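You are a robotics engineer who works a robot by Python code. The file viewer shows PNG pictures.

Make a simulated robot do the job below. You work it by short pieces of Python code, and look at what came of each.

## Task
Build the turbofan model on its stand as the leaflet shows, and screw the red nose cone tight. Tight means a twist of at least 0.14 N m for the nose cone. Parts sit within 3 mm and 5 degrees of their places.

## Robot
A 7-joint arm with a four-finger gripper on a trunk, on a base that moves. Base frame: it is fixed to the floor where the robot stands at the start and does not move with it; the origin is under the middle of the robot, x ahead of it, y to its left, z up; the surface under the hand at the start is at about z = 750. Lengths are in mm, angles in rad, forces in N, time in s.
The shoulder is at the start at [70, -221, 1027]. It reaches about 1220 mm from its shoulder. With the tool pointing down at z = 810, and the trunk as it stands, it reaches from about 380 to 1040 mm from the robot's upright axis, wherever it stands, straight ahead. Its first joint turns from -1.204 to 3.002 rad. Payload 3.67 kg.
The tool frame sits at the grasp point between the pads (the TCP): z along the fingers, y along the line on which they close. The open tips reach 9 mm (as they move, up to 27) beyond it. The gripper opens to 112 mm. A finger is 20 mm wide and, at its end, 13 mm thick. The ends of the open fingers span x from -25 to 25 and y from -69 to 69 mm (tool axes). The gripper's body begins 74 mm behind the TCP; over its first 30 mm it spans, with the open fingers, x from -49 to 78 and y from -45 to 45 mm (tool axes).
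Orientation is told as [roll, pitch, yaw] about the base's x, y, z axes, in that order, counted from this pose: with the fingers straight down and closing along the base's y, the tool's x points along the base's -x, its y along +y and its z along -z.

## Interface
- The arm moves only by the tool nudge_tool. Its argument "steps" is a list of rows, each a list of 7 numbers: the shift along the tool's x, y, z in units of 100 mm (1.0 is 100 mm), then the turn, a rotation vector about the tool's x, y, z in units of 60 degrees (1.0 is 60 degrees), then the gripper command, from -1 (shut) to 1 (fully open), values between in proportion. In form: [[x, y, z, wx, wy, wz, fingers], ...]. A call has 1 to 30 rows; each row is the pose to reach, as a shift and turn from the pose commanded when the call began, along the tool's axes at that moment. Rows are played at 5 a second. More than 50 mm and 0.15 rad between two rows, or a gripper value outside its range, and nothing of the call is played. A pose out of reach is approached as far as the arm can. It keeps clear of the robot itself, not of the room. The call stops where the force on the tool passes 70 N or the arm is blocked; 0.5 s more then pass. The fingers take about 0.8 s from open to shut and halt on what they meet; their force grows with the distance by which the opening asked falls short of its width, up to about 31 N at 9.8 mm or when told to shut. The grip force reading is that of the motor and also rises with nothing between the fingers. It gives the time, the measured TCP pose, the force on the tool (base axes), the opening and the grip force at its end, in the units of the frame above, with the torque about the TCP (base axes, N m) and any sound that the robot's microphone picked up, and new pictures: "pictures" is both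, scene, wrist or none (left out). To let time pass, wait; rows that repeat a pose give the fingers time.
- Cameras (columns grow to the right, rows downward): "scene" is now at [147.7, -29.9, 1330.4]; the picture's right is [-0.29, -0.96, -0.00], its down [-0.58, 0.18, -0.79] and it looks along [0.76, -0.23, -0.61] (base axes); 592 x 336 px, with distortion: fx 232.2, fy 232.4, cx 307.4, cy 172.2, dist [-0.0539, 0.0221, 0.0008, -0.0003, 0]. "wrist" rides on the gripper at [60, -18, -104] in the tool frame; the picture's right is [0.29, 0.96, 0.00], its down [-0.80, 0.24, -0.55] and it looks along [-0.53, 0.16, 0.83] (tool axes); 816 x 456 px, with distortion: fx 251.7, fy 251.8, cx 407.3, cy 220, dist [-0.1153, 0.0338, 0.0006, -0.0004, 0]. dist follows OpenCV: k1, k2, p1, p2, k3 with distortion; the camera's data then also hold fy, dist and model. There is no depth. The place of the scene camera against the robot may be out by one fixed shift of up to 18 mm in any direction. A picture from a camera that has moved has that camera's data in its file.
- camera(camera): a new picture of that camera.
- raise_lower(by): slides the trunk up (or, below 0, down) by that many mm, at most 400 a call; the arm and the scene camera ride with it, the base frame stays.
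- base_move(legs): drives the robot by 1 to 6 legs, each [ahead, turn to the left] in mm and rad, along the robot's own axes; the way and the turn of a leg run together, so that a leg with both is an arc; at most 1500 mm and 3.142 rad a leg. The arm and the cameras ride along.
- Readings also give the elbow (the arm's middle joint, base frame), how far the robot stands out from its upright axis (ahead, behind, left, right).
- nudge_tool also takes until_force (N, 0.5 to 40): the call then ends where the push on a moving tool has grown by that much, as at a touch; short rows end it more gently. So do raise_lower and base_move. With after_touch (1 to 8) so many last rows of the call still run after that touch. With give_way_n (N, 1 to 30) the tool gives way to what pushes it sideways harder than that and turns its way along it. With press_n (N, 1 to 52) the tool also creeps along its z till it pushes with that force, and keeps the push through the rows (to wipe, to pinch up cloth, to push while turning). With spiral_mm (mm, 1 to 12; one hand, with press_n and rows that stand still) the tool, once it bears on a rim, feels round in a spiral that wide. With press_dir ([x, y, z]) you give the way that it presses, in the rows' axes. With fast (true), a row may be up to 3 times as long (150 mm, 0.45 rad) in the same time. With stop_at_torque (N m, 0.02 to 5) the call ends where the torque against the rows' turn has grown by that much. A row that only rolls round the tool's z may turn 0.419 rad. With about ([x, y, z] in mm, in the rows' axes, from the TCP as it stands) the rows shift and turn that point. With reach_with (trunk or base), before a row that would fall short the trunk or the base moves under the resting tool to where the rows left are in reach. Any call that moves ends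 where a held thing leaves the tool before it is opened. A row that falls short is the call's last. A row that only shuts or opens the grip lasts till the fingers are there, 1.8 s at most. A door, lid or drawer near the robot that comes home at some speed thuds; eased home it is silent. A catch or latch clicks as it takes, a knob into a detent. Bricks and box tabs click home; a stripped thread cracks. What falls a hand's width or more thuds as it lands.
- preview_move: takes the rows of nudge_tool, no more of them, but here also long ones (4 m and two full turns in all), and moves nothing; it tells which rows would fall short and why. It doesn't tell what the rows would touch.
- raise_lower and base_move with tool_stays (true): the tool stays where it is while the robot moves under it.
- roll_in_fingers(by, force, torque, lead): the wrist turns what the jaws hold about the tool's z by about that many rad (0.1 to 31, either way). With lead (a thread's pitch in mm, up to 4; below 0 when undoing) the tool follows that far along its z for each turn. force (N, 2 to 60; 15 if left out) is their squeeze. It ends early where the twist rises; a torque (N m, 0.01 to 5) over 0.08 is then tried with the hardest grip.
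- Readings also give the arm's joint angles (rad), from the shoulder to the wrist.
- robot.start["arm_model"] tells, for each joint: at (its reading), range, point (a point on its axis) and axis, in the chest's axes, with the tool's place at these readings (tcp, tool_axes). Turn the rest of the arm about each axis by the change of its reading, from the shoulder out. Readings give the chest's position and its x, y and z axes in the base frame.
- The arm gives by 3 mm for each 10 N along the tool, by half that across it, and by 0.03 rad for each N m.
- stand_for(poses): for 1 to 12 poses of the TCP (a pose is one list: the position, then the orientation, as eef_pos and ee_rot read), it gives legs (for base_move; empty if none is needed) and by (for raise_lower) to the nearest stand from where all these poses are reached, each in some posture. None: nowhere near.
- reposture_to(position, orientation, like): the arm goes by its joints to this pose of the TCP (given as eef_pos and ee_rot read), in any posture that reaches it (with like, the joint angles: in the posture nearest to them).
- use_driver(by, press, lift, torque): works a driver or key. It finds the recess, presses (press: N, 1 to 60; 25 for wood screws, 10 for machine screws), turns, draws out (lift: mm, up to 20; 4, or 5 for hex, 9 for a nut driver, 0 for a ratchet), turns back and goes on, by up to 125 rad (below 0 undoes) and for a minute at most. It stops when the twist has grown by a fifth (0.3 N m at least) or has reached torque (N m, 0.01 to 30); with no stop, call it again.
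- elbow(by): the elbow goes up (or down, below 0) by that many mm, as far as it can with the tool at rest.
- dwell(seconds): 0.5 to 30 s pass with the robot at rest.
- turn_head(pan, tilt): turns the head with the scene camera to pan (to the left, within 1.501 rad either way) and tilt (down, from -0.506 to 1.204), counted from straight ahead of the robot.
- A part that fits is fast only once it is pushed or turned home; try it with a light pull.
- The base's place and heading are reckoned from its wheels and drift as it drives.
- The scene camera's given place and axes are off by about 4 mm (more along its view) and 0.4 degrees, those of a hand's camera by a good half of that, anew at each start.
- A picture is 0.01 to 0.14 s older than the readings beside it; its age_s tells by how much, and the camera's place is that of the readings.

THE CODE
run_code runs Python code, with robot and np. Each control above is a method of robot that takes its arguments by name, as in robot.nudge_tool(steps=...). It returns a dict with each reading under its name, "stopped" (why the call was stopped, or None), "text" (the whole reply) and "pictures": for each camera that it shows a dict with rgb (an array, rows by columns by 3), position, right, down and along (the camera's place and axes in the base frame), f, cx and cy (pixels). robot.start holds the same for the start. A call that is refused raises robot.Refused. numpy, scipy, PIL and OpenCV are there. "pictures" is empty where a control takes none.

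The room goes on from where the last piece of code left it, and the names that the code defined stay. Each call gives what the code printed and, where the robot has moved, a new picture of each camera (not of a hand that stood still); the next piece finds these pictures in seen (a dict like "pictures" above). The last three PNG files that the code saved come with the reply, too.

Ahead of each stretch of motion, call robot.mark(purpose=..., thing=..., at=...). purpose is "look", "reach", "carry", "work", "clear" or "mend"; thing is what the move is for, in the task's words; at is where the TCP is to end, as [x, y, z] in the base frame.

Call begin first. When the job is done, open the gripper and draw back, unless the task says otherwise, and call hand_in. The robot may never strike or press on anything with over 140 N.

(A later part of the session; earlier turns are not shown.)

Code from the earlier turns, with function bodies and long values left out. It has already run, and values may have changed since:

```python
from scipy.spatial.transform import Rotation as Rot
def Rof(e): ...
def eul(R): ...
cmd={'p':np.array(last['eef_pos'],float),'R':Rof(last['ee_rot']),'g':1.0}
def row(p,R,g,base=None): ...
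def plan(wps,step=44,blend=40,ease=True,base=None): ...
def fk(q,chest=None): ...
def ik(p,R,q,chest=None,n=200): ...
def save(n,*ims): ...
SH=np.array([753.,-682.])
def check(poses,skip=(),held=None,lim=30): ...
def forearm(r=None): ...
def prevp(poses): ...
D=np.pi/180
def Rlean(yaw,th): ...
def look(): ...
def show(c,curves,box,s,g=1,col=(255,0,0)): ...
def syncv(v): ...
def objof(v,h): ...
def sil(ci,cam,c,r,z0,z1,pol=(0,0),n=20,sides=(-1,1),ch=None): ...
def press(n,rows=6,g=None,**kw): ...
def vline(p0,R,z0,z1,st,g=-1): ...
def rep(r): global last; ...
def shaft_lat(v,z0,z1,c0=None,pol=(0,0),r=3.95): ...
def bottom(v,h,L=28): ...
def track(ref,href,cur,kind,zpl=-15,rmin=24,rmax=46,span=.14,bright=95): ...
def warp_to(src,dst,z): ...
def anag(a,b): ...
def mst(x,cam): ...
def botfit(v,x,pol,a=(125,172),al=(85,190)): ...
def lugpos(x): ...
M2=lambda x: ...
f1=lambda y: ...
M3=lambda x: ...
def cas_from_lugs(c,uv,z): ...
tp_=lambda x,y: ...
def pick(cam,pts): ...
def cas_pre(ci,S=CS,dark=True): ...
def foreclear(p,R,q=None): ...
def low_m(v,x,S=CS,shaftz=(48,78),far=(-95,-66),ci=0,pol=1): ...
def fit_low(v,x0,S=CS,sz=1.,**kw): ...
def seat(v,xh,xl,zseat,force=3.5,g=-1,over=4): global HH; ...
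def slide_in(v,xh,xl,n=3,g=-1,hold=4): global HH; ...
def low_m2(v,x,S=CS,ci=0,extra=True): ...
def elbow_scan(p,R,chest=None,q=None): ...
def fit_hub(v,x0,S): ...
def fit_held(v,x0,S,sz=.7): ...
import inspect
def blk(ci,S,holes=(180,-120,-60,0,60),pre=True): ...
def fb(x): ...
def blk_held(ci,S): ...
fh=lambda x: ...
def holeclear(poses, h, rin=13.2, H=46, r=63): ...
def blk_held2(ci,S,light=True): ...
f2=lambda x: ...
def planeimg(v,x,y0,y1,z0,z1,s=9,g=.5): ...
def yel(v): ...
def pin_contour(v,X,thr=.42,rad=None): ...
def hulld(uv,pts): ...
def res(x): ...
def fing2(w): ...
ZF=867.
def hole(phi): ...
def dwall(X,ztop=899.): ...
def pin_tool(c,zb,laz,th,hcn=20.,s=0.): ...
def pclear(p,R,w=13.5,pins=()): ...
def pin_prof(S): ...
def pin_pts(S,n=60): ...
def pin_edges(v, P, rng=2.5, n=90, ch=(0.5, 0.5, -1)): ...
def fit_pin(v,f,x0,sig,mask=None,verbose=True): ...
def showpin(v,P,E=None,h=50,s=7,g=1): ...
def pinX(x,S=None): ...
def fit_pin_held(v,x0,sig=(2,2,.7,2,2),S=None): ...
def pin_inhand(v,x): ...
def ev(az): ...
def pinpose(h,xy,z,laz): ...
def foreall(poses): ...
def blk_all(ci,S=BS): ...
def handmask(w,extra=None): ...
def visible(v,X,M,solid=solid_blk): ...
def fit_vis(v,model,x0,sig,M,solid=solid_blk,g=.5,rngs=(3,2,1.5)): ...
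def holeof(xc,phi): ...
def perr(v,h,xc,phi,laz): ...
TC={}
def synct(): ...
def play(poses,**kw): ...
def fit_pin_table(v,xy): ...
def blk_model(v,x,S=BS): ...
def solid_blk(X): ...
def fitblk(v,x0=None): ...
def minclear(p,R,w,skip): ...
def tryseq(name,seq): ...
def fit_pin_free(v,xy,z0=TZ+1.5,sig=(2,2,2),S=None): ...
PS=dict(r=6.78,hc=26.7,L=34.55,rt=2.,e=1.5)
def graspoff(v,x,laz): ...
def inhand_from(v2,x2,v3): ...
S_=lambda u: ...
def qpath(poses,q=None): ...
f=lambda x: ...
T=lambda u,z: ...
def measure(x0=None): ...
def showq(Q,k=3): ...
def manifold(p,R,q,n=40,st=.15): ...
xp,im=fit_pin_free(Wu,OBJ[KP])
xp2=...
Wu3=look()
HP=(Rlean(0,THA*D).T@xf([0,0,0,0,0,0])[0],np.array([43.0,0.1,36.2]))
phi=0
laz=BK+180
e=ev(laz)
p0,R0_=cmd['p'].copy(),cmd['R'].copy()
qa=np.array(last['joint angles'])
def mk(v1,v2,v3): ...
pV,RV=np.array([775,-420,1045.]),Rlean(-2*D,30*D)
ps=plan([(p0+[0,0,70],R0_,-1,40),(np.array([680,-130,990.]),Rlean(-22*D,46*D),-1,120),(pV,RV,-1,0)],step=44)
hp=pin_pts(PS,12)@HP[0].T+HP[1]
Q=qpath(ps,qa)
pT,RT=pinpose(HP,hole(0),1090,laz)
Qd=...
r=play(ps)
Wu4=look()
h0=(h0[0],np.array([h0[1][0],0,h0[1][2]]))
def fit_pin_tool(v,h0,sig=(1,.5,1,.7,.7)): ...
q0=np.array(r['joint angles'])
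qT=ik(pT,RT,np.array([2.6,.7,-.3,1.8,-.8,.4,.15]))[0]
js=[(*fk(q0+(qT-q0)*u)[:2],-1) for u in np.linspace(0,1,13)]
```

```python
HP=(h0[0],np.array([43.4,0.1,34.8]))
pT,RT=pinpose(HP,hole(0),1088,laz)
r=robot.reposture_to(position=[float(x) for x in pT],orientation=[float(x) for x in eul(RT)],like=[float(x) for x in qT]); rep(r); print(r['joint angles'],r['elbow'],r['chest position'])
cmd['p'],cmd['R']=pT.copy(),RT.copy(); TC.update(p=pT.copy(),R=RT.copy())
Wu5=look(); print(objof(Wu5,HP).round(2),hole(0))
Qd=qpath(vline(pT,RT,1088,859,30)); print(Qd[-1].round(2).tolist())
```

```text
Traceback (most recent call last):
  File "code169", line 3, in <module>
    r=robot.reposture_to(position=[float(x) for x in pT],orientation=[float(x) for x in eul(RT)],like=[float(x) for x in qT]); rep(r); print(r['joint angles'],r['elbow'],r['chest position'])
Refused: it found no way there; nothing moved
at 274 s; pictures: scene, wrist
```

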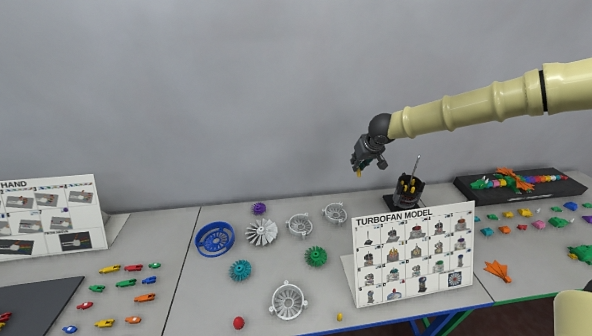

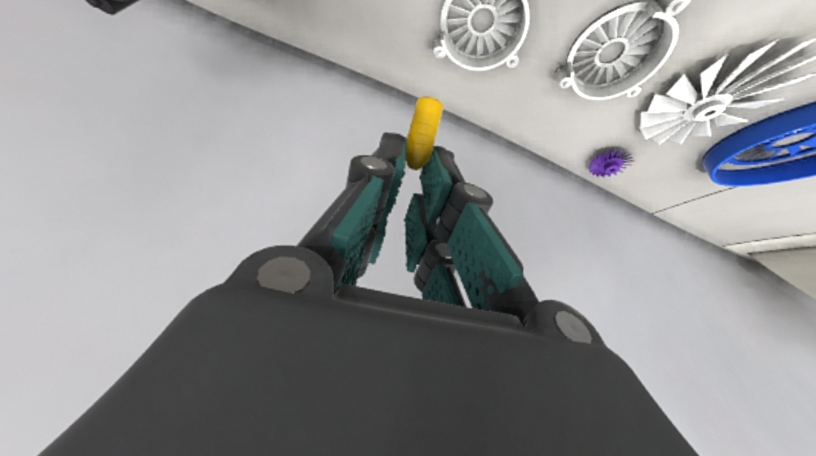

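```python
print(eul(RT), pT, np.allclose(Rof(eul(RT)),RT), np.linalg.det(RT))
cands=[]
for z,seed in((1088,[2.6,.45,-.6,1.8,-.9,.6,.5]),(1120,[2.6,.45,-.6,1.8,-.9,.6,.5]),(1120,[2.5,.25,-.7,1.8,-.9,.8,.7]),(1160,[2.6,.3,-.7,1.8,-.9,.7,.7])):
    pT,RT=pinpose(HP,hole(0),z,laz); qT=ik(pT,RT,np.array(seed))[0]; print(z,'qT',qT.round(2).tolist(),fk(qT)[2][3])
    js=[(*fk(q0+(qT-q0)*u)[:2],-1) for u in np.linspace(0,1,13)]; check(js,held=hp,lim=150); print('min z',min(p[2] for p,R,g in js).round()); cands.append((pT,RT,qT))
    Qd=qpath(vline(pT,RT,z,859,30),qT); print(Qd[-1].round(2).tolist())
print(robot.preview_move(steps=[row(*pinpose(HP,hole(0),1088,laz),-1,base=dict(p=Wu4['tp'],R=Wu4['tR']))])['text'])
print(robot.stand_for(poses=[[*map(float,cands[0][0]),*map(float,eul(cands[0][1]))]])['text'])
```

```text
[-0.  -1.  -0.1] [ 781.7 -688.1 1143. ] True 1.0000000000000009
1088 qT [2.59, 0.47, -0.54, 1.79, -1.0, 0.53, 0.57] [ 335.5 -474.  1616.3]
clear: {'leaf': (102, 5.0), 'wall': (67, 12.0), 'shaft': (35, 11.0), 'stack': (94, 8.7)} wrist-shoulder 624 682 rows 13
min z 1002.0
[2.16, 0.55, -0.42, 1.7, -0.74, 0.79, 0.34, 0.0, 35.36, 1459.07]
1120 qT [2.65, 0.47, -0.54, 1.79, -1.07, 0.48, 0.63] [ 314.1 -472.7 1631.6]
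clear: {'leaf': (111, 4.0), 'wall': (67, 12.0), 'shaft': (52, 10.7), 'stack': (112, 8.0)} wrist-shoulder 624 683 rows 13
min z 1015.0
[2.16, 0.56, -0.42, 1.7, -0.74, 0.79, 0.34, 0.0, 35.35, 1459.1]
1120 qT [2.5, 0.28, -0.69, 1.79, -1.07, 0.7, 0.85] [ 387.5 -386.3 1624.9]
clear: {'leaf': (91, 5.0), 'wall': (67, 12.0), 'shaft': (34, 10.7), 'stack': (76, 8.0), 'whiteR': (148, 4.0), 'sleeve': (150, 4.0)} wrist-shoulder 624 683 rows 13
min z 979.0
[2.07, 0.4, -0.54, 1.7, -0.71, 0.91, 0.53, 0.0, 37.09, 1443.97]
1160 qT [2.61, 0.33, -0.65, 1.78, -1.17, 0.58, 0.87] [ 340.8 -408.1 1650. ]
clear: {'leaf': (108, 4.0), 'wall': (67, 11.3), 'shaft': (58, 10.0), 'stack': (108, 7.7)} wrist-shoulder 624 687 rows 13
min z 1008.0
[2.1, 0.46, -0.5, 1.7, -0.72, 0.87, 0.46, 0.0, 36.54, 1451.47]
every row is in reach
legs: []
by: 0.0
at 274 s; pictures: scene, wrist
```

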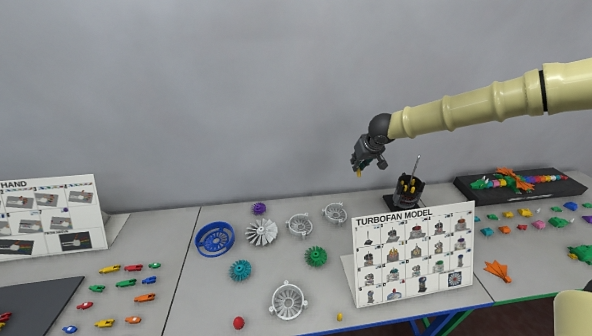

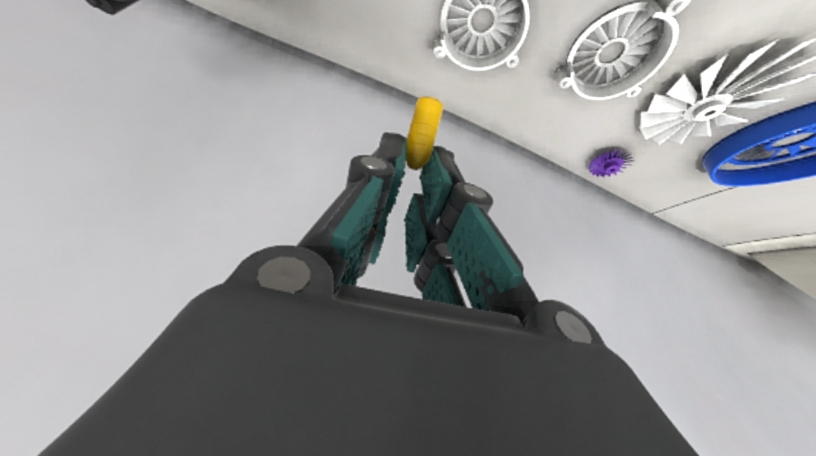

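```python
def tryre(pT,RT,qT):
    js=[(*fk(q0+(qT-q0)*u)[:2],-1) for u in np.linspace(0,1,13)]; check(js,held=hp,lim=120)
    try:
        r=robot.reposture_to(position=[float(x) for x in pT],orientation=[float(x) for x in eul(RT)],like=[float(x) for x in qT])
    except robot.Refused as ex: print('refused',ex); return None
    rep(r); print(r['joint angles'],r['elbow'],r['chest position']); cmd['p'],cmd['R']=pT.copy(),RT.copy(); TC.update(p=pT.copy(),R=RT.copy()); return r
r=tryre(*cands[1]) or tryre(*cands[3])
```

```text
clear: {'leaf': (111, 4.0), 'wall': (67, 12.0), 'shaft': (52, 10.7), 'stack': (112, 8.0)} wrist-shoulder 624 683 rows 13
refused it found no way there; nothing moved
clear: {'leaf': (108, 4.0), 'wall': (67, 11.3), 'shaft': (58, 10.0), 'stack': (108, 7.7)} wrist-shoulder 624 687 rows 13
refused it found no way there; nothing moved
at 274 s; pictures: scene, wrist
```

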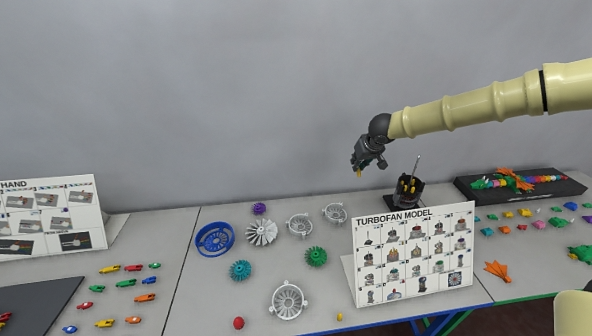

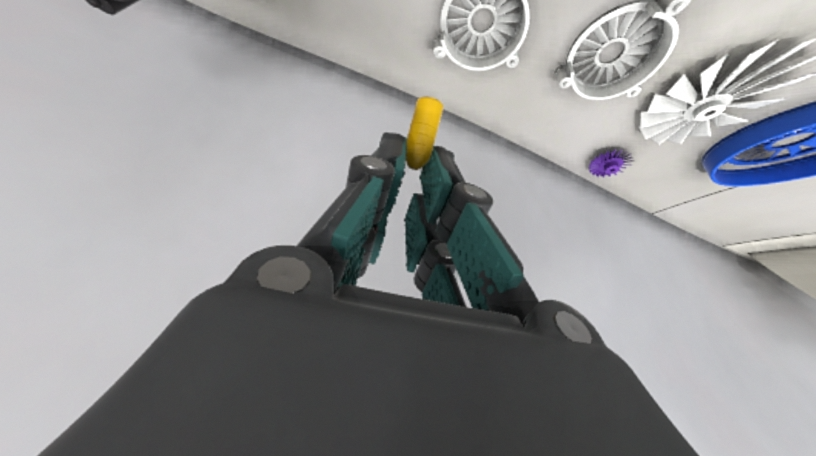

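```python
syncv(Wu4); synct(); p0,R0_=cmd['p'].copy(),cmd['R'].copy()
def elbow_up(q,by):
    p,R=fk(q)[:2]; z0=fk(q)[2][3][2]; q=np.array(q)
    for k in range(200):
        a,Ra,pts,ax=fk(q); J=np.r_[np.cross(ax,a-pts).T/300,ax.T]; n=np.linalg.svd(J)[2][-1]
        dz=fk(q+.01*n)[2][3][2]-pts[3][2]
        if pts[3][2]-z0>=by or abs(dz)<.08: break
        q=ik(p,R,q+.03*np.sign(dz)*n)[0]
    return q
pT,RT=pinpose(HP,hole(0),1075,laz)
for by in(0,40,70,100,130):
    qe=elbow_up(q0,by); print(by,qe.round(2).tolist(),fk(qe)[2][3])
    for lv,tv_,zv in((175,45,1110),(185,50,1110),(195,55,1110)):
        ps=plan([(np.array([790,-560,zv*1.]),Rlean((lv-180)*D,tv_*D),-1,80),(pT,RT,-1,0)],step=30); Q=qpath(ps+vline(pT,RT,1075,859,30),qe)
        print('   ',lv,Q[len(ps)-1,[4,5,6,9]].round(2).tolist(),Q[-1,[4,5,6,8,9]].round(2).tolist(),abs(np.diff(Q[:,:7],axis=0)).max().round(2))
```

```text
0 [2.45, 0.93, 0.38, 1.95, -1.73, -0.67, 1.0] [ 302.5 -629.4 1471.7]
    175 [-2.16, -0.55, 0.78, 1290.73] [-2.86, -0.36, 1.42, -5.48, 1231.81] 0.51
    185 [-2.16, -0.57, 0.77, 1282.84] [-2.86, -0.36, 1.42, -5.48, 1231.81] 0.51
    195 [-2.16, -0.57, 0.76, 1278.82] [-2.86, -0.36, 1.42, -5.48, 1231.81] 0.51
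40 [2.5, 0.83, 0.25, 1.95, -1.69, -0.56, 1.03] [ 313.5 -597.3 1512.1]
    175 [-2.23, -0.41, 1.0, 1364.94] [-2.86, -0.36, 1.42, -5.48, 1231.81] 0.51
    185 [-2.2, -0.45, 0.93, 1344.08] [-2.86, -0.36, 1.42, -5.48, 1231.81] 0.51
    195 [-2.18, -0.49, 0.86, 1322.39] [-2.86, -0.36, 1.42, -5.48, 1231.81] 0.51
70 [2.53, 0.73, 0.16, 1.95, -1.64, -0.45, 1.05] [ 325.  -563.8 1544.7]
    175 [-2.29, -0.35, 1.13, 1398.24] [-2.86, -0.36, 1.42, -5.48, 1231.81] 0.51
    185 [-2.25, -0.39, 1.04, 1376.55] [-2.86, -0.36, 1.42, -5.48, 1231.81] 0.51
    195 [-2.19, -0.46, 0.91, 1338.42] [-2.86, -0.36, 1.42, -5.48, 1231.81] 0.51
100 [2.54, 0.63, 0.07, 1.95, -1.58, -0.34, 1.06] [ 337.8 -525.6 1573.3]
    175 [-2.35, -0.32, 1.22, 1416.34] [-2.86, -0.36, 1.42, -5.48, 1231.82] 0.51
    185 [-2.29, -0.36, 1.12, 1396.74] [-2.86, -0.36, 1.42, -5.48, 1231.81] 0.51
    195 [-2.23, -0.41, 1.0, 1365.93] [-2.86, -0.36, 1.42, -5.48, 1231.81] 0.51
130 [2.55, 0.5, -0.03, 1.95, -1.48, -0.2, 1.04] [ 355.8 -471.9 1602.5]
    175 [-2.4, -0.3, 1.3, 1429.03] [-2.86, -0.36, 1.42, -5.48, 1231.82] 0.52
    185 [-2.34, -0.33, 1.2, 1412.81] [-2.86, -0.36, 1.42, -5.48, 1231.82] 0.51
    195 [-2.28, -0.36, 1.1, 1391.71] [-2.86, -0.36, 1.42, -5.48, 1231.81] 0.51
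at 274 s; pictures: none, as the robot has not moved
```

```python
for by in(100,130,145):
    qe=elbow_up(q0,by); pts=fk(qe)[2]; f_=pts[5]-pts[3]; print(by,qe.round(2).tolist(),pts[3],'forearm az',round(np.degrees(np.arctan2(f_[1],f_[0]))))
    for lv,tv_,pv in((178,55,(785,-450,1030)),(185,60,(790,-470,1030)),(190,62,(790,-450,1010)),(178,65,(790,-500,1030)),(170,60,(790,-470,1030))):
        ps=plan([(np.array(pv,float),Rlean((lv-180)*D,tv_*D),-1,50),(pT+[0,70,0],RT,-1,40),(pT,RT,-1,0)],step=30); Q=qpath(ps+vline(pT,RT,1075,859,30),qe)
        print('   ',lv,tv_,Q[len(ps)//3,[4,5,6,9]].round(2).tolist(),Q[len(ps)-1,[4,5,6,9]].round(2).tolist(),Q[-1,[4,5,6,8,9]].round(2).tolist(),abs(np.diff(Q[:,:7],axis=0)).max().round(2))
```

```text
100 [2.54, 0.63, 0.07, 1.95, -1.58, -0.34, 1.06] [ 337.8 -525.6 1573.3] forearm az 19
    178 55 [-2.67, -0.58, 1.62, 1406.6] [-2.44, -0.28, 1.37, 1438.85] [-2.86, -0.36, 1.42, -5.48, 1231.82] 0.52
    185 60 [-2.73, -0.48, 1.53, 1372.2] [-2.36, -0.31, 1.24, 1419.55] [-2.86, -0.36, 1.42, -5.48, 1231.82] 0.52
    190 62 [-2.71, -0.44, 1.51, 1371.77] [-2.29, -0.36, 1.11, 1394.53] [-2.86, -0.36, 1.42, -5.48, 1231.81] 0.51
    178 65 [-2.79, -0.58, 1.64, 1373.49] [-2.2, -0.45, 0.94, 1346.74] [-2.86, -0.36, 1.42, -5.48, 1231.81] 0.51
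    170 60 [-2.76, -0.72, 1.79, 1405.36] [-2.48, -0.27, 1.42, 1446.06] [-2.86, -0.36, 1.42, -5.48, 1231.82] 0.52
130 [2.55, 0.5, -0.03, 1.95, -1.48, -0.2, 1.04] [ 355.8 -471.9 1602.5] forearm az 10
    178 55 [-2.69, -0.57, 1.65, 1414.12] [-2.49, -0.27, 1.43, 1447.54] [-2.86, -0.36, 1.42, -5.48, 1231.82] 0.52
    185 60 [-2.74, -0.47, 1.56, 1378.14] [-2.41, -0.29, 1.32, 1431.95] [-2.86, -0.36, 1.42, -5.48, 1231.82] 0.52
    190 62 [-2.73, -0.44, 1.54, 1377.22] [-2.34, -0.32, 1.21, 1413.92] [-2.86, -0.36, 1.42, -5.48, 1231.82] 0.51
    178 65 [-2.8, -0.57, 1.67, 1379.51] [-2.2, -0.45, 0.94, 1347.24] [-2.86, -0.36, 1.42, -5.48, 1231.81] 0.51
    170 60 [-2.77, -0.71, 1.82, 1412.44] [-2.53, -0.26, 1.49, 1454.33] [-2.86, -0.36, 1.42, -5.48, 1231.81] 0.51
145 [2.54, 0.41, -0.1, 1.95, -1.3, -0.1, 0.92] [ 369.8 -430.  1617.7] forearm az 3
    178 55 [-0.67, 0.83, 0.64, 1578.04] [-0.98, 0.77, 0.8, 1595.42] [-0.7, 0.93, 0.56, 37.34, 1439.21] 0.25
    185 60 [-0.76, 0.88, 0.54, 1575.23] [-0.98, 0.73, 0.76, 1600.89] [-0.71, 0.9, 0.52, 37.04, 1444.75] 0.25
    190 62 [-0.8, 0.87, 0.52, 1569.19] [-0.99, 0.72, 0.75, 1602.04] [-0.71, 0.9, 0.51, 36.96, 1445.97] 0.26
    178 65 [-0.63, 0.9, 0.58, 1562.7] [-0.98, 0.77, 0.8, 1594.88] [-0.7, 0.93, 0.57, 37.37, 1438.68] 0.24
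    170 60 [-0.5, 0.85, 0.68, 1551.9] [-0.97, 0.82, 0.85, 1586.62] [-0.69, 0.96, 0.61, 37.69, 1430.79] 0.24
at 274 s; pictures: none, as the robot has not moved
```

```python
r=robot.elbow(by=155); rep(r); print(r['text'][:200]); print(r['joint angles'],r['elbow'])
qe=np.array(r['joint angles'])
for lv,tv_,pv in((178,55,(785,-450,1035)),(185,60,(790,-470,1040)),(182,56,(785,-480,1055))):
    ps=plan([(np.array(pv,float),Rlean((lv-180)*D,tv_*D),-1,50),(pT+[0,70,0],RT,-1,40),(pT,RT,-1,0)],step=30); Q=qpath(ps+vline(pT,RT,1075,859,30),qe)
    print('   ',lv,tv_,Q[len(ps)//3,[4,5,6,9]].round(2).tolist(),Q[len(ps)-1,[4,5,6,9]].round(2).tolist(),Q[-1,[4,5,6,8,9]].round(2).tolist(),abs(np.diff(Q[:,:7],axis=0)).max().round(2))
```

```text
t 276.0 pos [773.1, -417.0, 1045.0] F [-0.7, -1.0, -0.4] mF None T [-0.01, 0.03, -0.01] w 13.9 gf 31.2 q7 0.904 elbz 1619.8 
time: 276.0
eef_pos: [773.1, -417.0, 1045.0]
ee_rot: [0.0, -0.523, -0.036]
ft_force: [-0.7, -1.0, -0.4]
ft_torque: [-0.01, 0.03, -0.01]
grip_width: 13.9
finger_force: 31.2
joint angles: [2.539, 0.398,
[2.539, 0.398, -0.101, 1.946, -1.278, -0.096, 0.904] [370.0, -425.0, 1619.8]
    178 55 [-0.68, 0.82, 0.64, 1582.08] [-0.98, 0.76, 0.79, 1596.31] [-0.7, 0.93, 0.56, 37.26, 1439.9] 0.25
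    185 60 [-0.77, 0.86, 0.55, 1583.05] [-0.98, 0.72, 0.75, 1601.91] [-0.71, 0.9, 0.52, 36.94, 1445.64] 0.25
    182 56 [-0.82, 0.73, 0.63, 1600.54] [-0.98, 0.72, 0.75, 1602.3] [-0.71, 0.9, 0.51, 36.91, 1446.07] 0.25
at 276 s; pictures: scene, wrist
```

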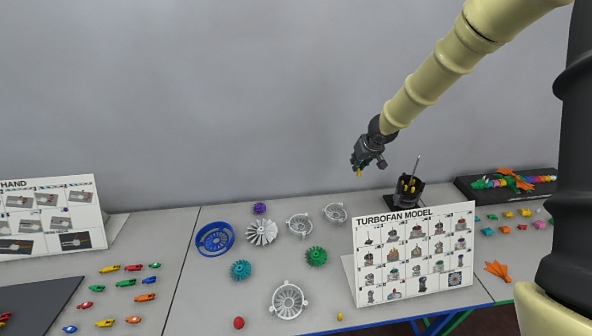

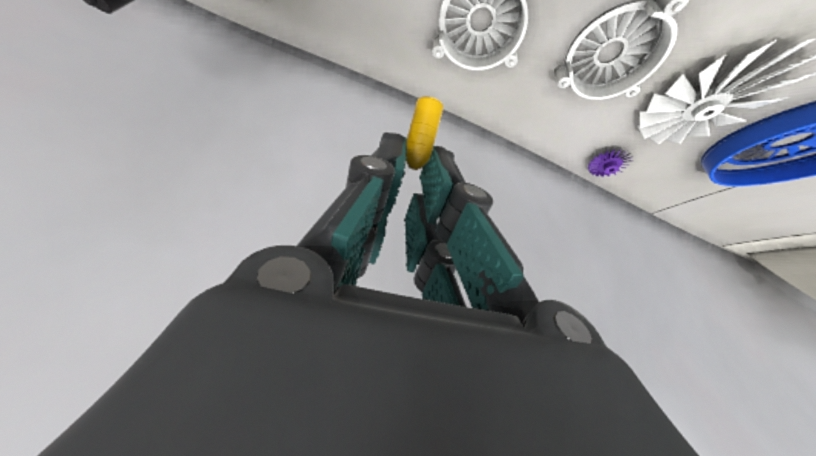

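```python
pA,RA=pinpose(HP,hole(0),1019,laz)
ps=plan([(np.array([785,-480,1058.]),Rlean(2*D,56*D),-1,50),(pA+[6,70,34],RA,-1,40),(pA+[0,4,26],RA,-1,12),(pA,RA,-1,0)],step=32)
check(ps,held=hp,lim=60); Q=qpath(ps+vline(pA,RA,1019,859,30)); print(Q[len(ps)-1].round(2).tolist(),Q[-1].round(2).tolist()); prevp(ps)
if Q[-1,5]>0:
    r=play(ps); print(r['joint angles'],r['chest position'])
    Wu5=look(); print(objof(Wu5,HP).round(2),hole(0))
    c,dd=shaft_lat(Wu5,990,1018,pol=(0,0)); print('shaft in tool',(Wu5['tR'].T@(np.r_[c,1035]-Wu5['tp'])).round(2))
    save('a.png',show(Wu5,[m[1] for m in sil(0,Wu5,c,3.95,960,1034)],(340,0,520,200),5,.7))
```

```text
clear: {'shaft': (16, 12.0)} wrist-shoulder 600 686 rows 13
[2.35, 0.34, -0.64, 1.78, -0.89, 0.78, 0.67, 0.14, 137.49, 1566.39] [2.07, 0.41, -0.53, 1.69, -0.71, 0.9, 0.52, 0.0, 36.98, 1445.09]
every row is in reach
t 279.1 pos [782.2, -685.6, 1072.4] F [-0.1, 0.2, -0.6] mF None T [0.0, 0.04, -0.01] w 13.9 gf 30.8 q7 0.635 elbz 1569.8 
[2.375, 0.363, -0.614, 1.787, -0.894, 0.747, 0.635] [0.3, -0.3, 1245.6]
[ 789.8 -687.  1017.2   -8.     0.2    0.1] [ 789.8 -689.2]
shaft lateral 1.59 r 3.81 -> [ 759.1 -683.2] view dir [1.0, 0.02]
shaft in tool [43.7 -0.4 -0.9]
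at 279 s; pictures: scene, wrist, a.png
```

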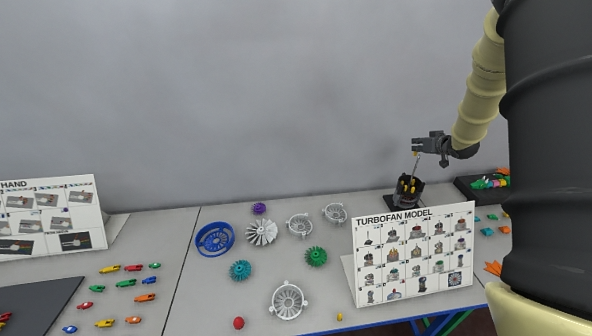

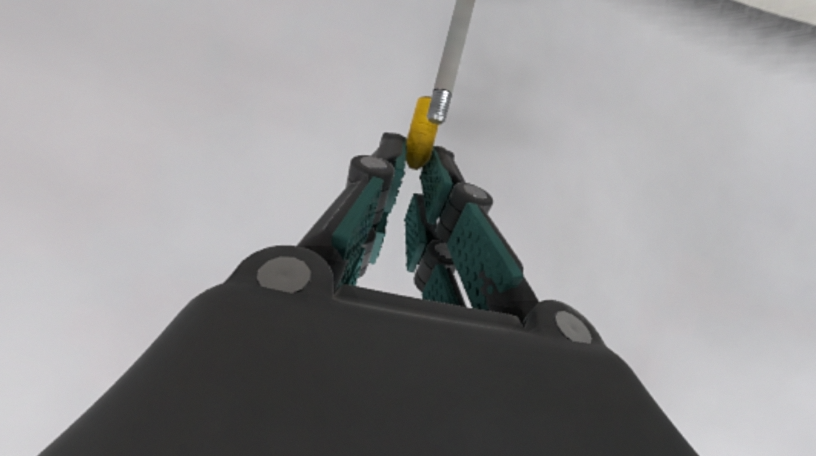

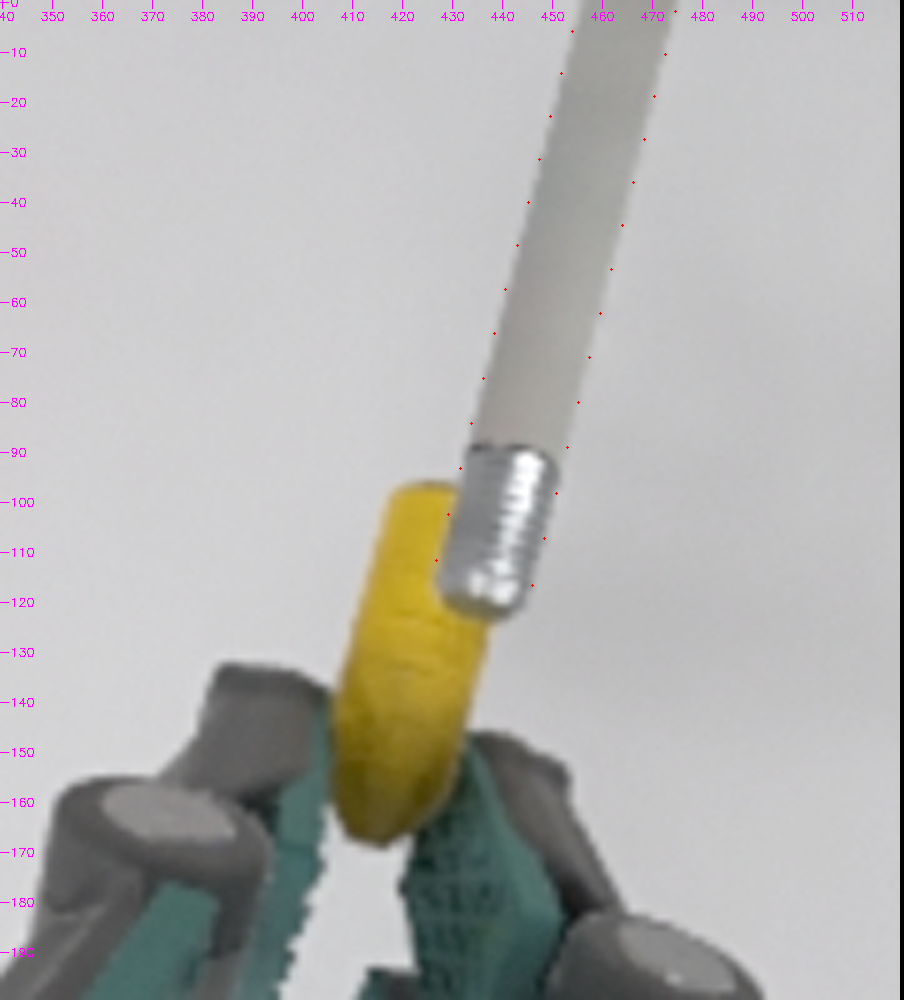

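```python
syncv(Wu5); hc_=np.r_[hole(phi)+(c-SH)*.9,ZF]
T=lambda u,z:(*pinpose(HP,hc_+e*u,hc_[2]+z,laz),-1)
dn=[T(.8,z) for z in(140,122,98,72,47,26,12,6)]; print(qpath(dn)[-1].round(2).tolist(),pclear(*T(.8,-7)[:2],14,pins=[60,-60,180]))
r=play(dn); print(r['joint angles'],r['chest position'],forearm())
MP=handmask(14,pin_pts(PS)@HP[0].T+HP[1]); v,d=measure()
```

```text
[2.12, 0.43, -0.52, 1.71, -0.73, 0.87, 0.49, 0.04, 39.74, 1461.67] {'wall': 0.8, 'shF': 1.6, 'shB': 13.6, 'floor': 13.1, 'leaf': 32.0, 'room': 72.7, 'pin60': 0.5, 'pin-60': 2.3, 'pin180': 22.7}
t 281.2 pos [780.5, -687.8, 928.7] F [-0.3, 0.6, -0.2] mF None T [-0.02, 0.0, 0.03] w 13.9 gf 30.4 q7 0.497 elbz 1460.6 
[2.121, 0.428, -0.525, 1.714, -0.728, 0.873, 0.497] [0.5, -0.3, 1245.5] (35, 118)
fit [760.59, -684.48, 853.46, -7.57, -0.2, -0.01] sd [0.05, 0.02, 0.03, 0.05, 0.05, 0.04] res 0.28 n 296
pin-hole: u 3.28 lat 0.36 z 6.04 tilt [0.1 0.1]
at 281 s; pictures: scene, wrist, a.png
```

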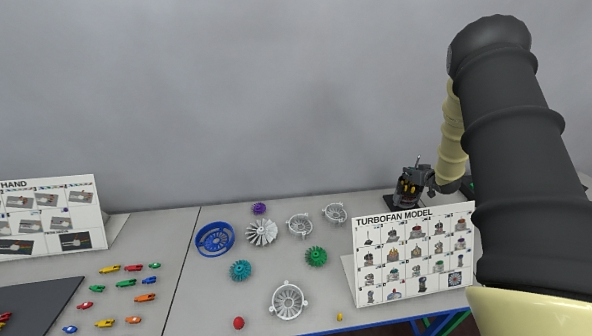

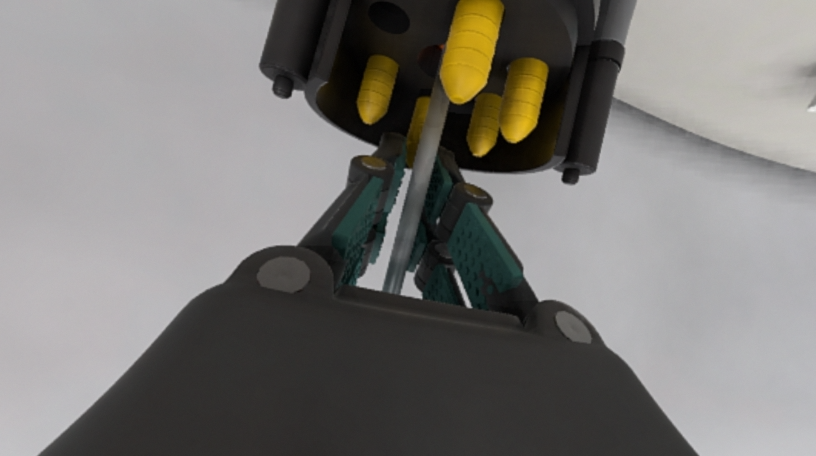

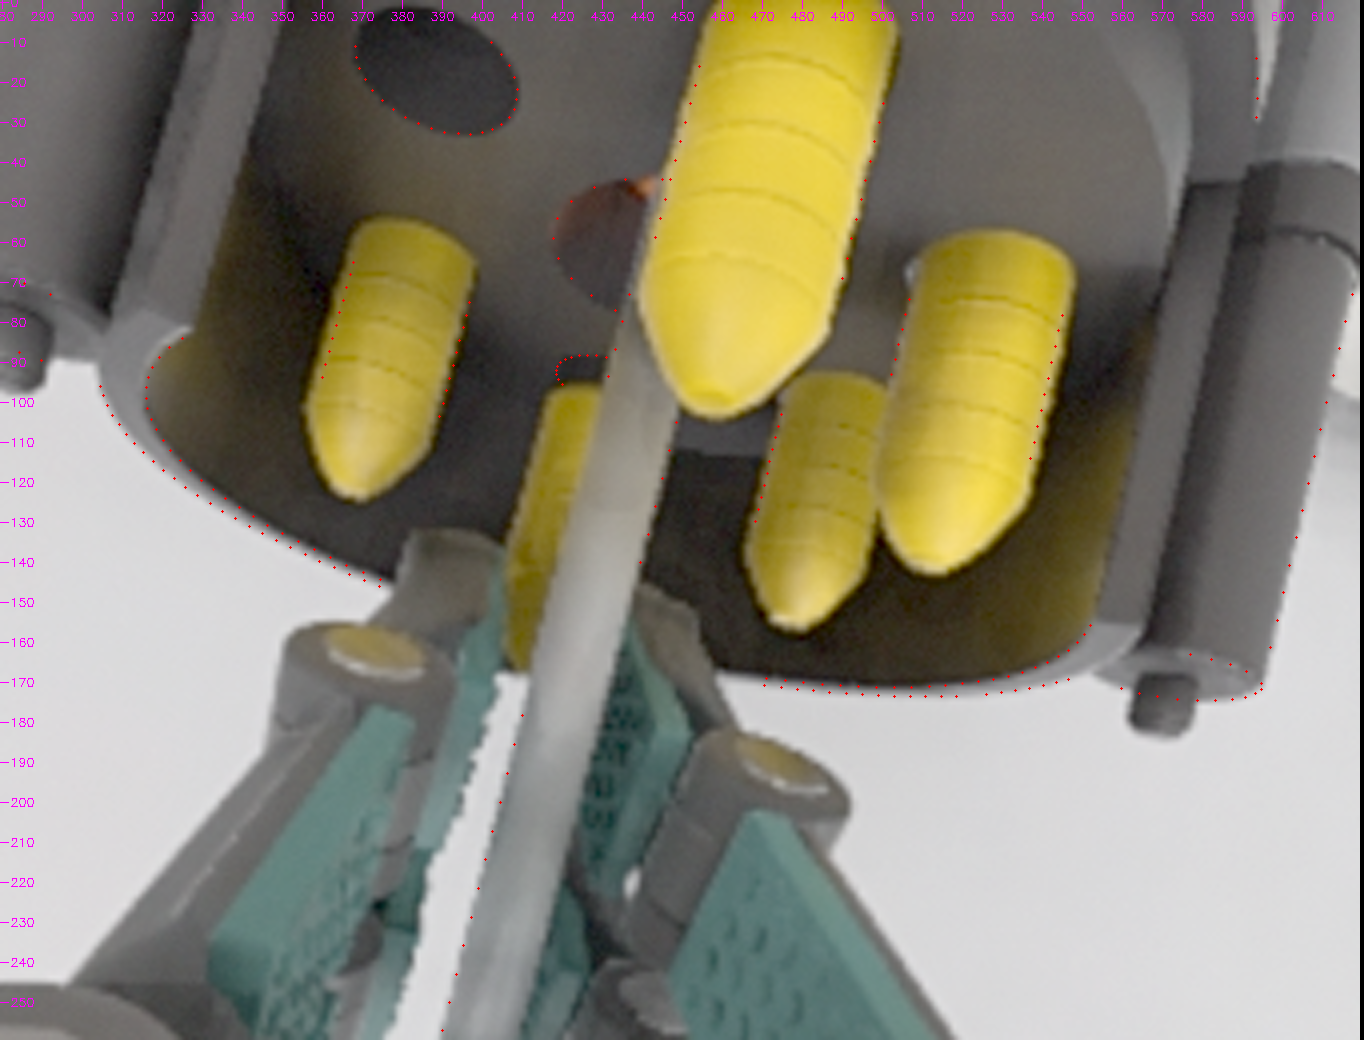

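```python
def dropin(v,d,u0=.7,over=-10):
    syncv(v); p1=cmd['p']-np.r_[d[:2],0]+e*u0; R1=cmd['R'].copy(); z0=d[2]; z1=min(z0,3.5)
    return play([(p1+[0,0,(z1-z0)*.5],R1,-1),(p1+[0,0,z1-z0],R1,-1)]+vline(p1+[0,0,z1-z0],R1,z1,over,1.7),until_force=2.5)
r=dropin(v,d); v,d=measure()
```

```text
t 282.7 pos [783.4, -686.6, 923.1] F [-0.7, -0.1, 0.6] mF None T [-0.02, 0.0, 0.03] w 13.9 gf 31.2 q7 0.496 elbz 1457.1 STOP stopped in row 5: the force on the tool changed by as much as was asked; the commanded pose now lies on the ro
fit [759.98, -683.77, 853.58, -7.53, -0.19, -0.02] sd [0.05, 0.02, 0.03, 0.05, 0.04, 0.04] res 0.34 n 268
pin-hole: u -0.51 lat -0.43 z 0.56 tilt [0.2 0.1]
at 283 s; pictures: scene, wrist, a.png
```

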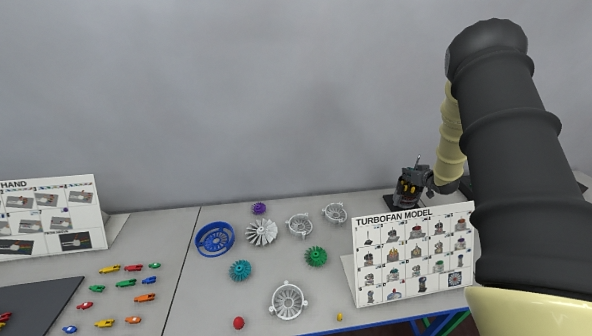

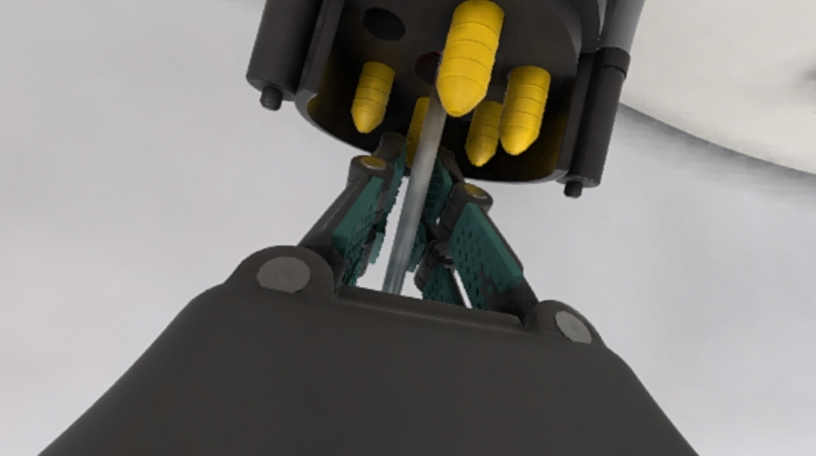

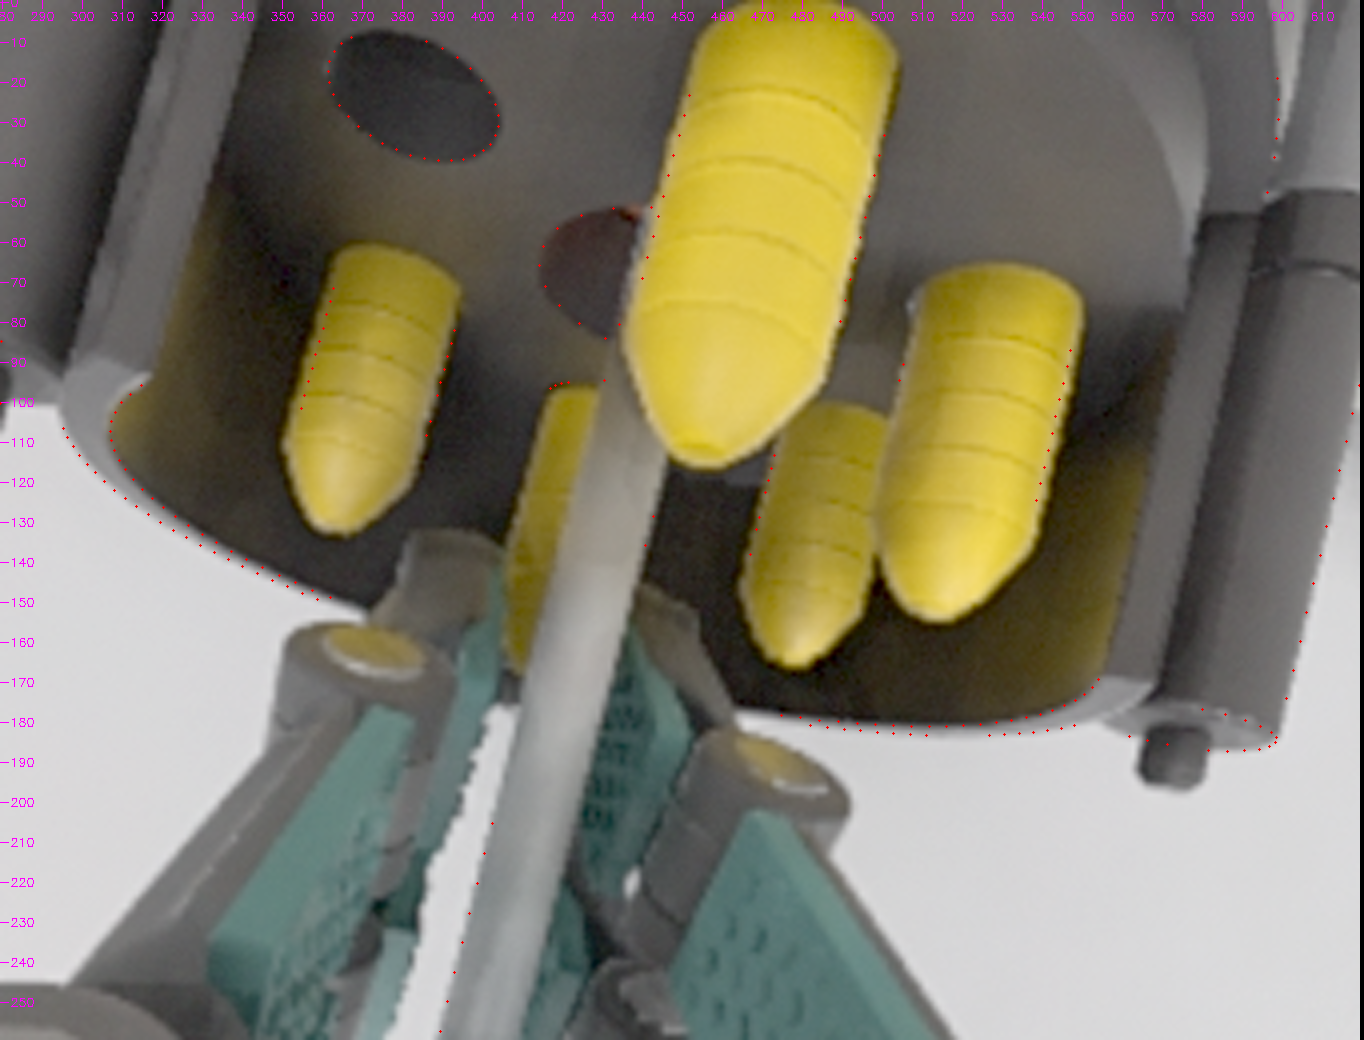

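```python
syncv(v); p1=cmd['p']-np.r_[d[:2],0]+e*.7; R1=cmd['R'].copy()
r=play([(p1,R1,-1),(p1,R1,-1)]+vline(p1,R1,.5,-10,1.7),until_force=2.5); v,d=measure()
```

```text
t 284.0 pos [783.0, -686.8, 923.1] F [-0.1, 0.0, 3.2] mF None T [0.01, -0.01, -0.02] w 13.9 gf 30.4 q7 0.492 elbz 1458.0 STOP stopped in row 4: the force on the tool changed by as much as was asked; the commanded pose now lies on the ro
fit [760.81, -684.41, 853.53, -7.65, -0.25, -0.01] sd [0.05, 0.02, 0.03, 0.05, 0.05, 0.04] res 0.31 n 273
pin-hole: u 0.74 lat -0.37 z 0.53 tilt [0.1 0. ]
at 284 s; pictures: scene, wrist, a.png
```

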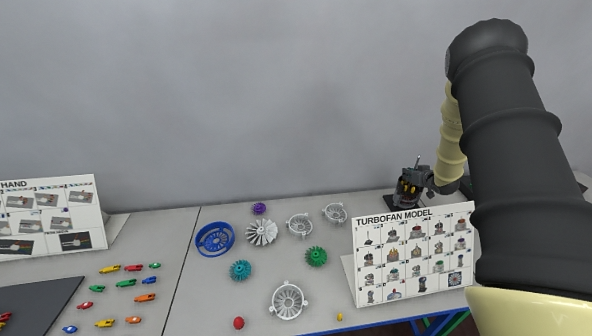

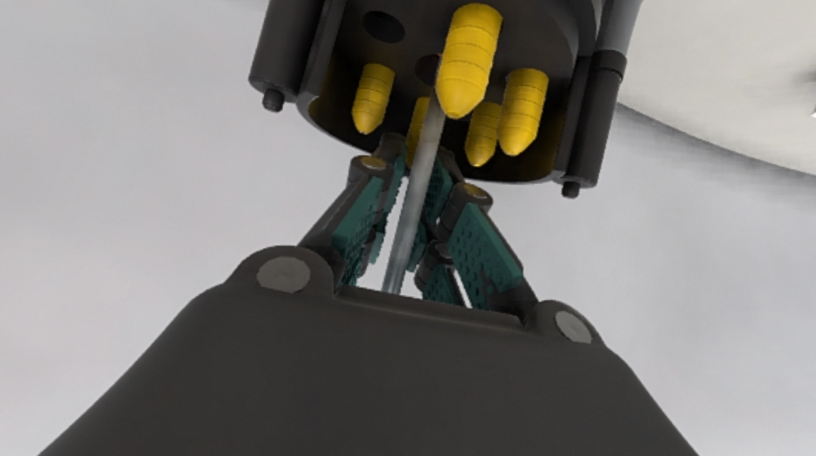

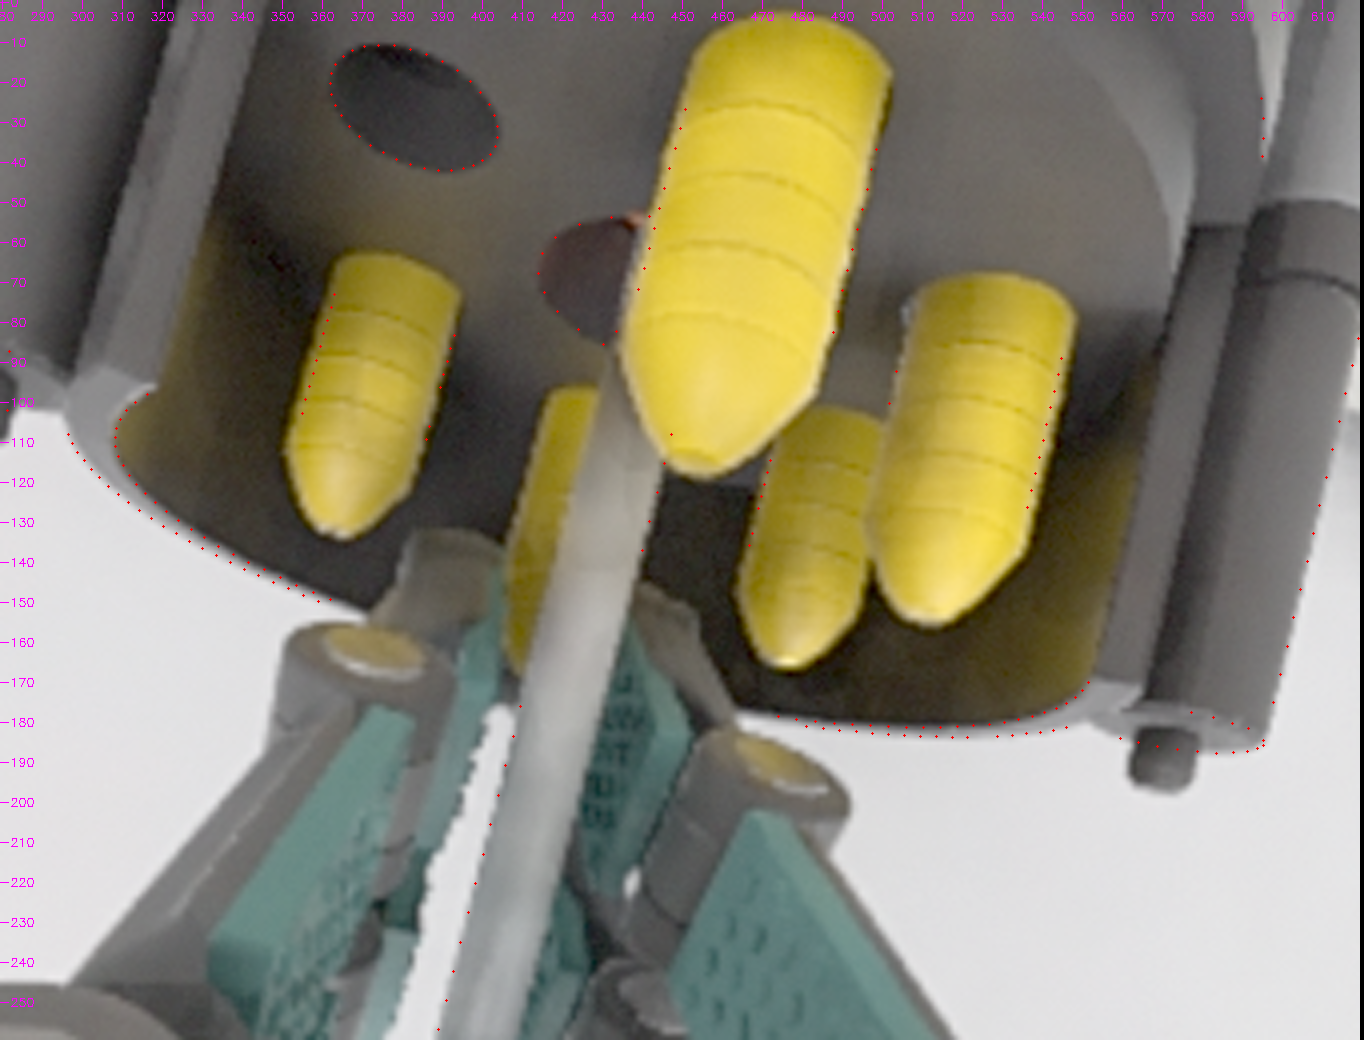

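```python
robot.mark(purpose='work',thing='yellow pin',at=[float(x) for x in v['tp']+[0,0,-8]])
r=press(3,rows=2,spiral_mm=2); v,d=measure()
```

```text
t 293.7 pos [780.0, -686.0, 915.5] F [0.5, -0.6, -0.3] mF [0.63, -0.58, 2.74] T [0.0, 0.01, -0.01] w 13.5 gf 30.9 q7 0.468 elbz 1452.1 STOP stopped in row 2: it sank and bears again, or is held from two sides; the commanded pose is now the measured o
    {'the tool went since the first touch': [-2.3, 1.1, -7.5]}
Traceback (most recent call last):
  File "code179", line 2, in <module>
    r=press(3,rows=2,spiral_mm=2); v,d=measure()
                                       ~~~~~~~^^
  File "code158", line 4, in measure
    v=look(); xc_,cur=fit_vis(v,blk_model,[*SH,ZB,BK,0,0] if x0 is None else x0,SG,MP,solid=solid_blk,rngs=(6,4,3,2,1.5)); d=perr(v,HP,xc_,phi,laz)
                      ~~~~~~~^^^^^^^^^^^^^^^^^^^^^^^^^^^^^^^^^^^^^^^^^^^^^^^^^^^^^^^^^^^^^^^^^^^^^^^^^^^^^^^^^^^^^^^^^^^^
  File "code111", line 41, in fit_vis
    s=least_squares(res,x,loss='cauchy',f_scale=1.2); x=s.x
  File "code111", line 40, in res
    def res(y): return np.concatenate([((proj(v,m[1])-e[0])*e[1]).sum(1)[e[2]&k]/.4 for m,e,k in zip(model(v,y),E,K)]+[(y-x0)/np.array(sig)])
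                                         ~~~~~~~~~~~~^~~~~
ValueError: operands could not be broadcast together with shapes (40,2) (12,2)
at 294 s; pictures: scene, wrist
```

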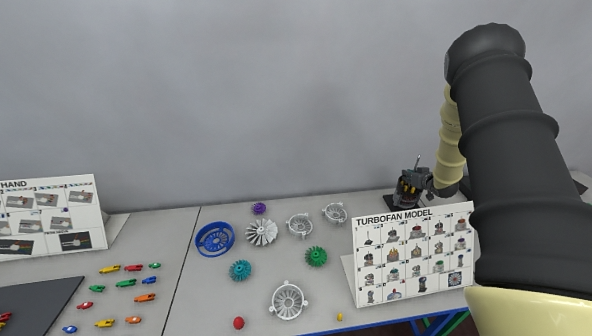

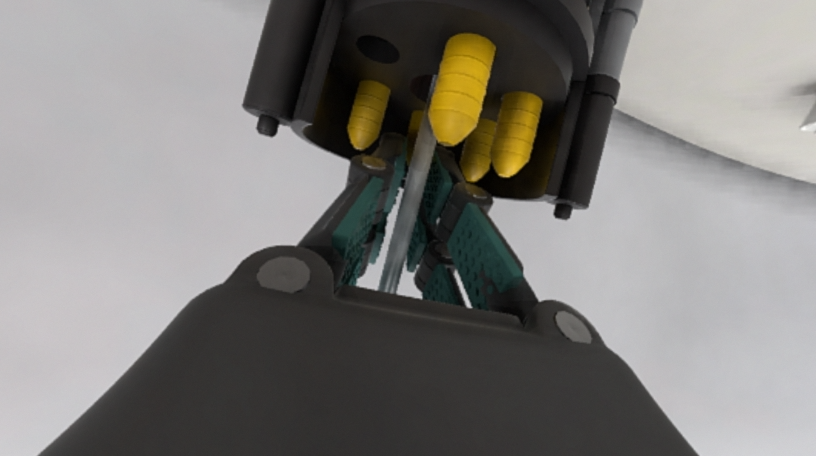

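```python
src=inspect.getsource(blk_model).replace("ph=(np.arctan2(*(m[1][0,:2]-x[:2])[::-1])/D-x[3]+180)%360-180","k_+=1; ph=(np.arctan2(*(ref[k_][1][0,:2]-SH)[::-1])/D-BK+180)%360-180").replace("    # wall silhouettes","    ref=sil(0,v,SH,49.9,850,890,(1,1),20); k_=-1\n    # wall silhouettes").replace("az=(np.arctan2(*(v['position'][:2]-x[:2])[::-1])/D-x[3])%360","az=(np.arctan2(*(v['position'][:2]-SH)[::-1])/D-BK)%360")
exec(src)
v,d=measure()
save('b.png',showpin(v,pin_pts(PS)@(v['tR']@HP[0]).T+v['tp']+v['tR']@HP[1],None,50,8,.45))
```

```text
fit [758.65, -683.42, 853.37, -8.01, -0.02, 0.47] sd [0.06, 0.02, 0.03, 0.05, 0.04, 0.09] res 0.36 n 232
pin-hole: u 0.99 lat -0.51 z -6.61 tilt [-0.3 -0.6]
at 294 s; pictures: a.png, b.png
```

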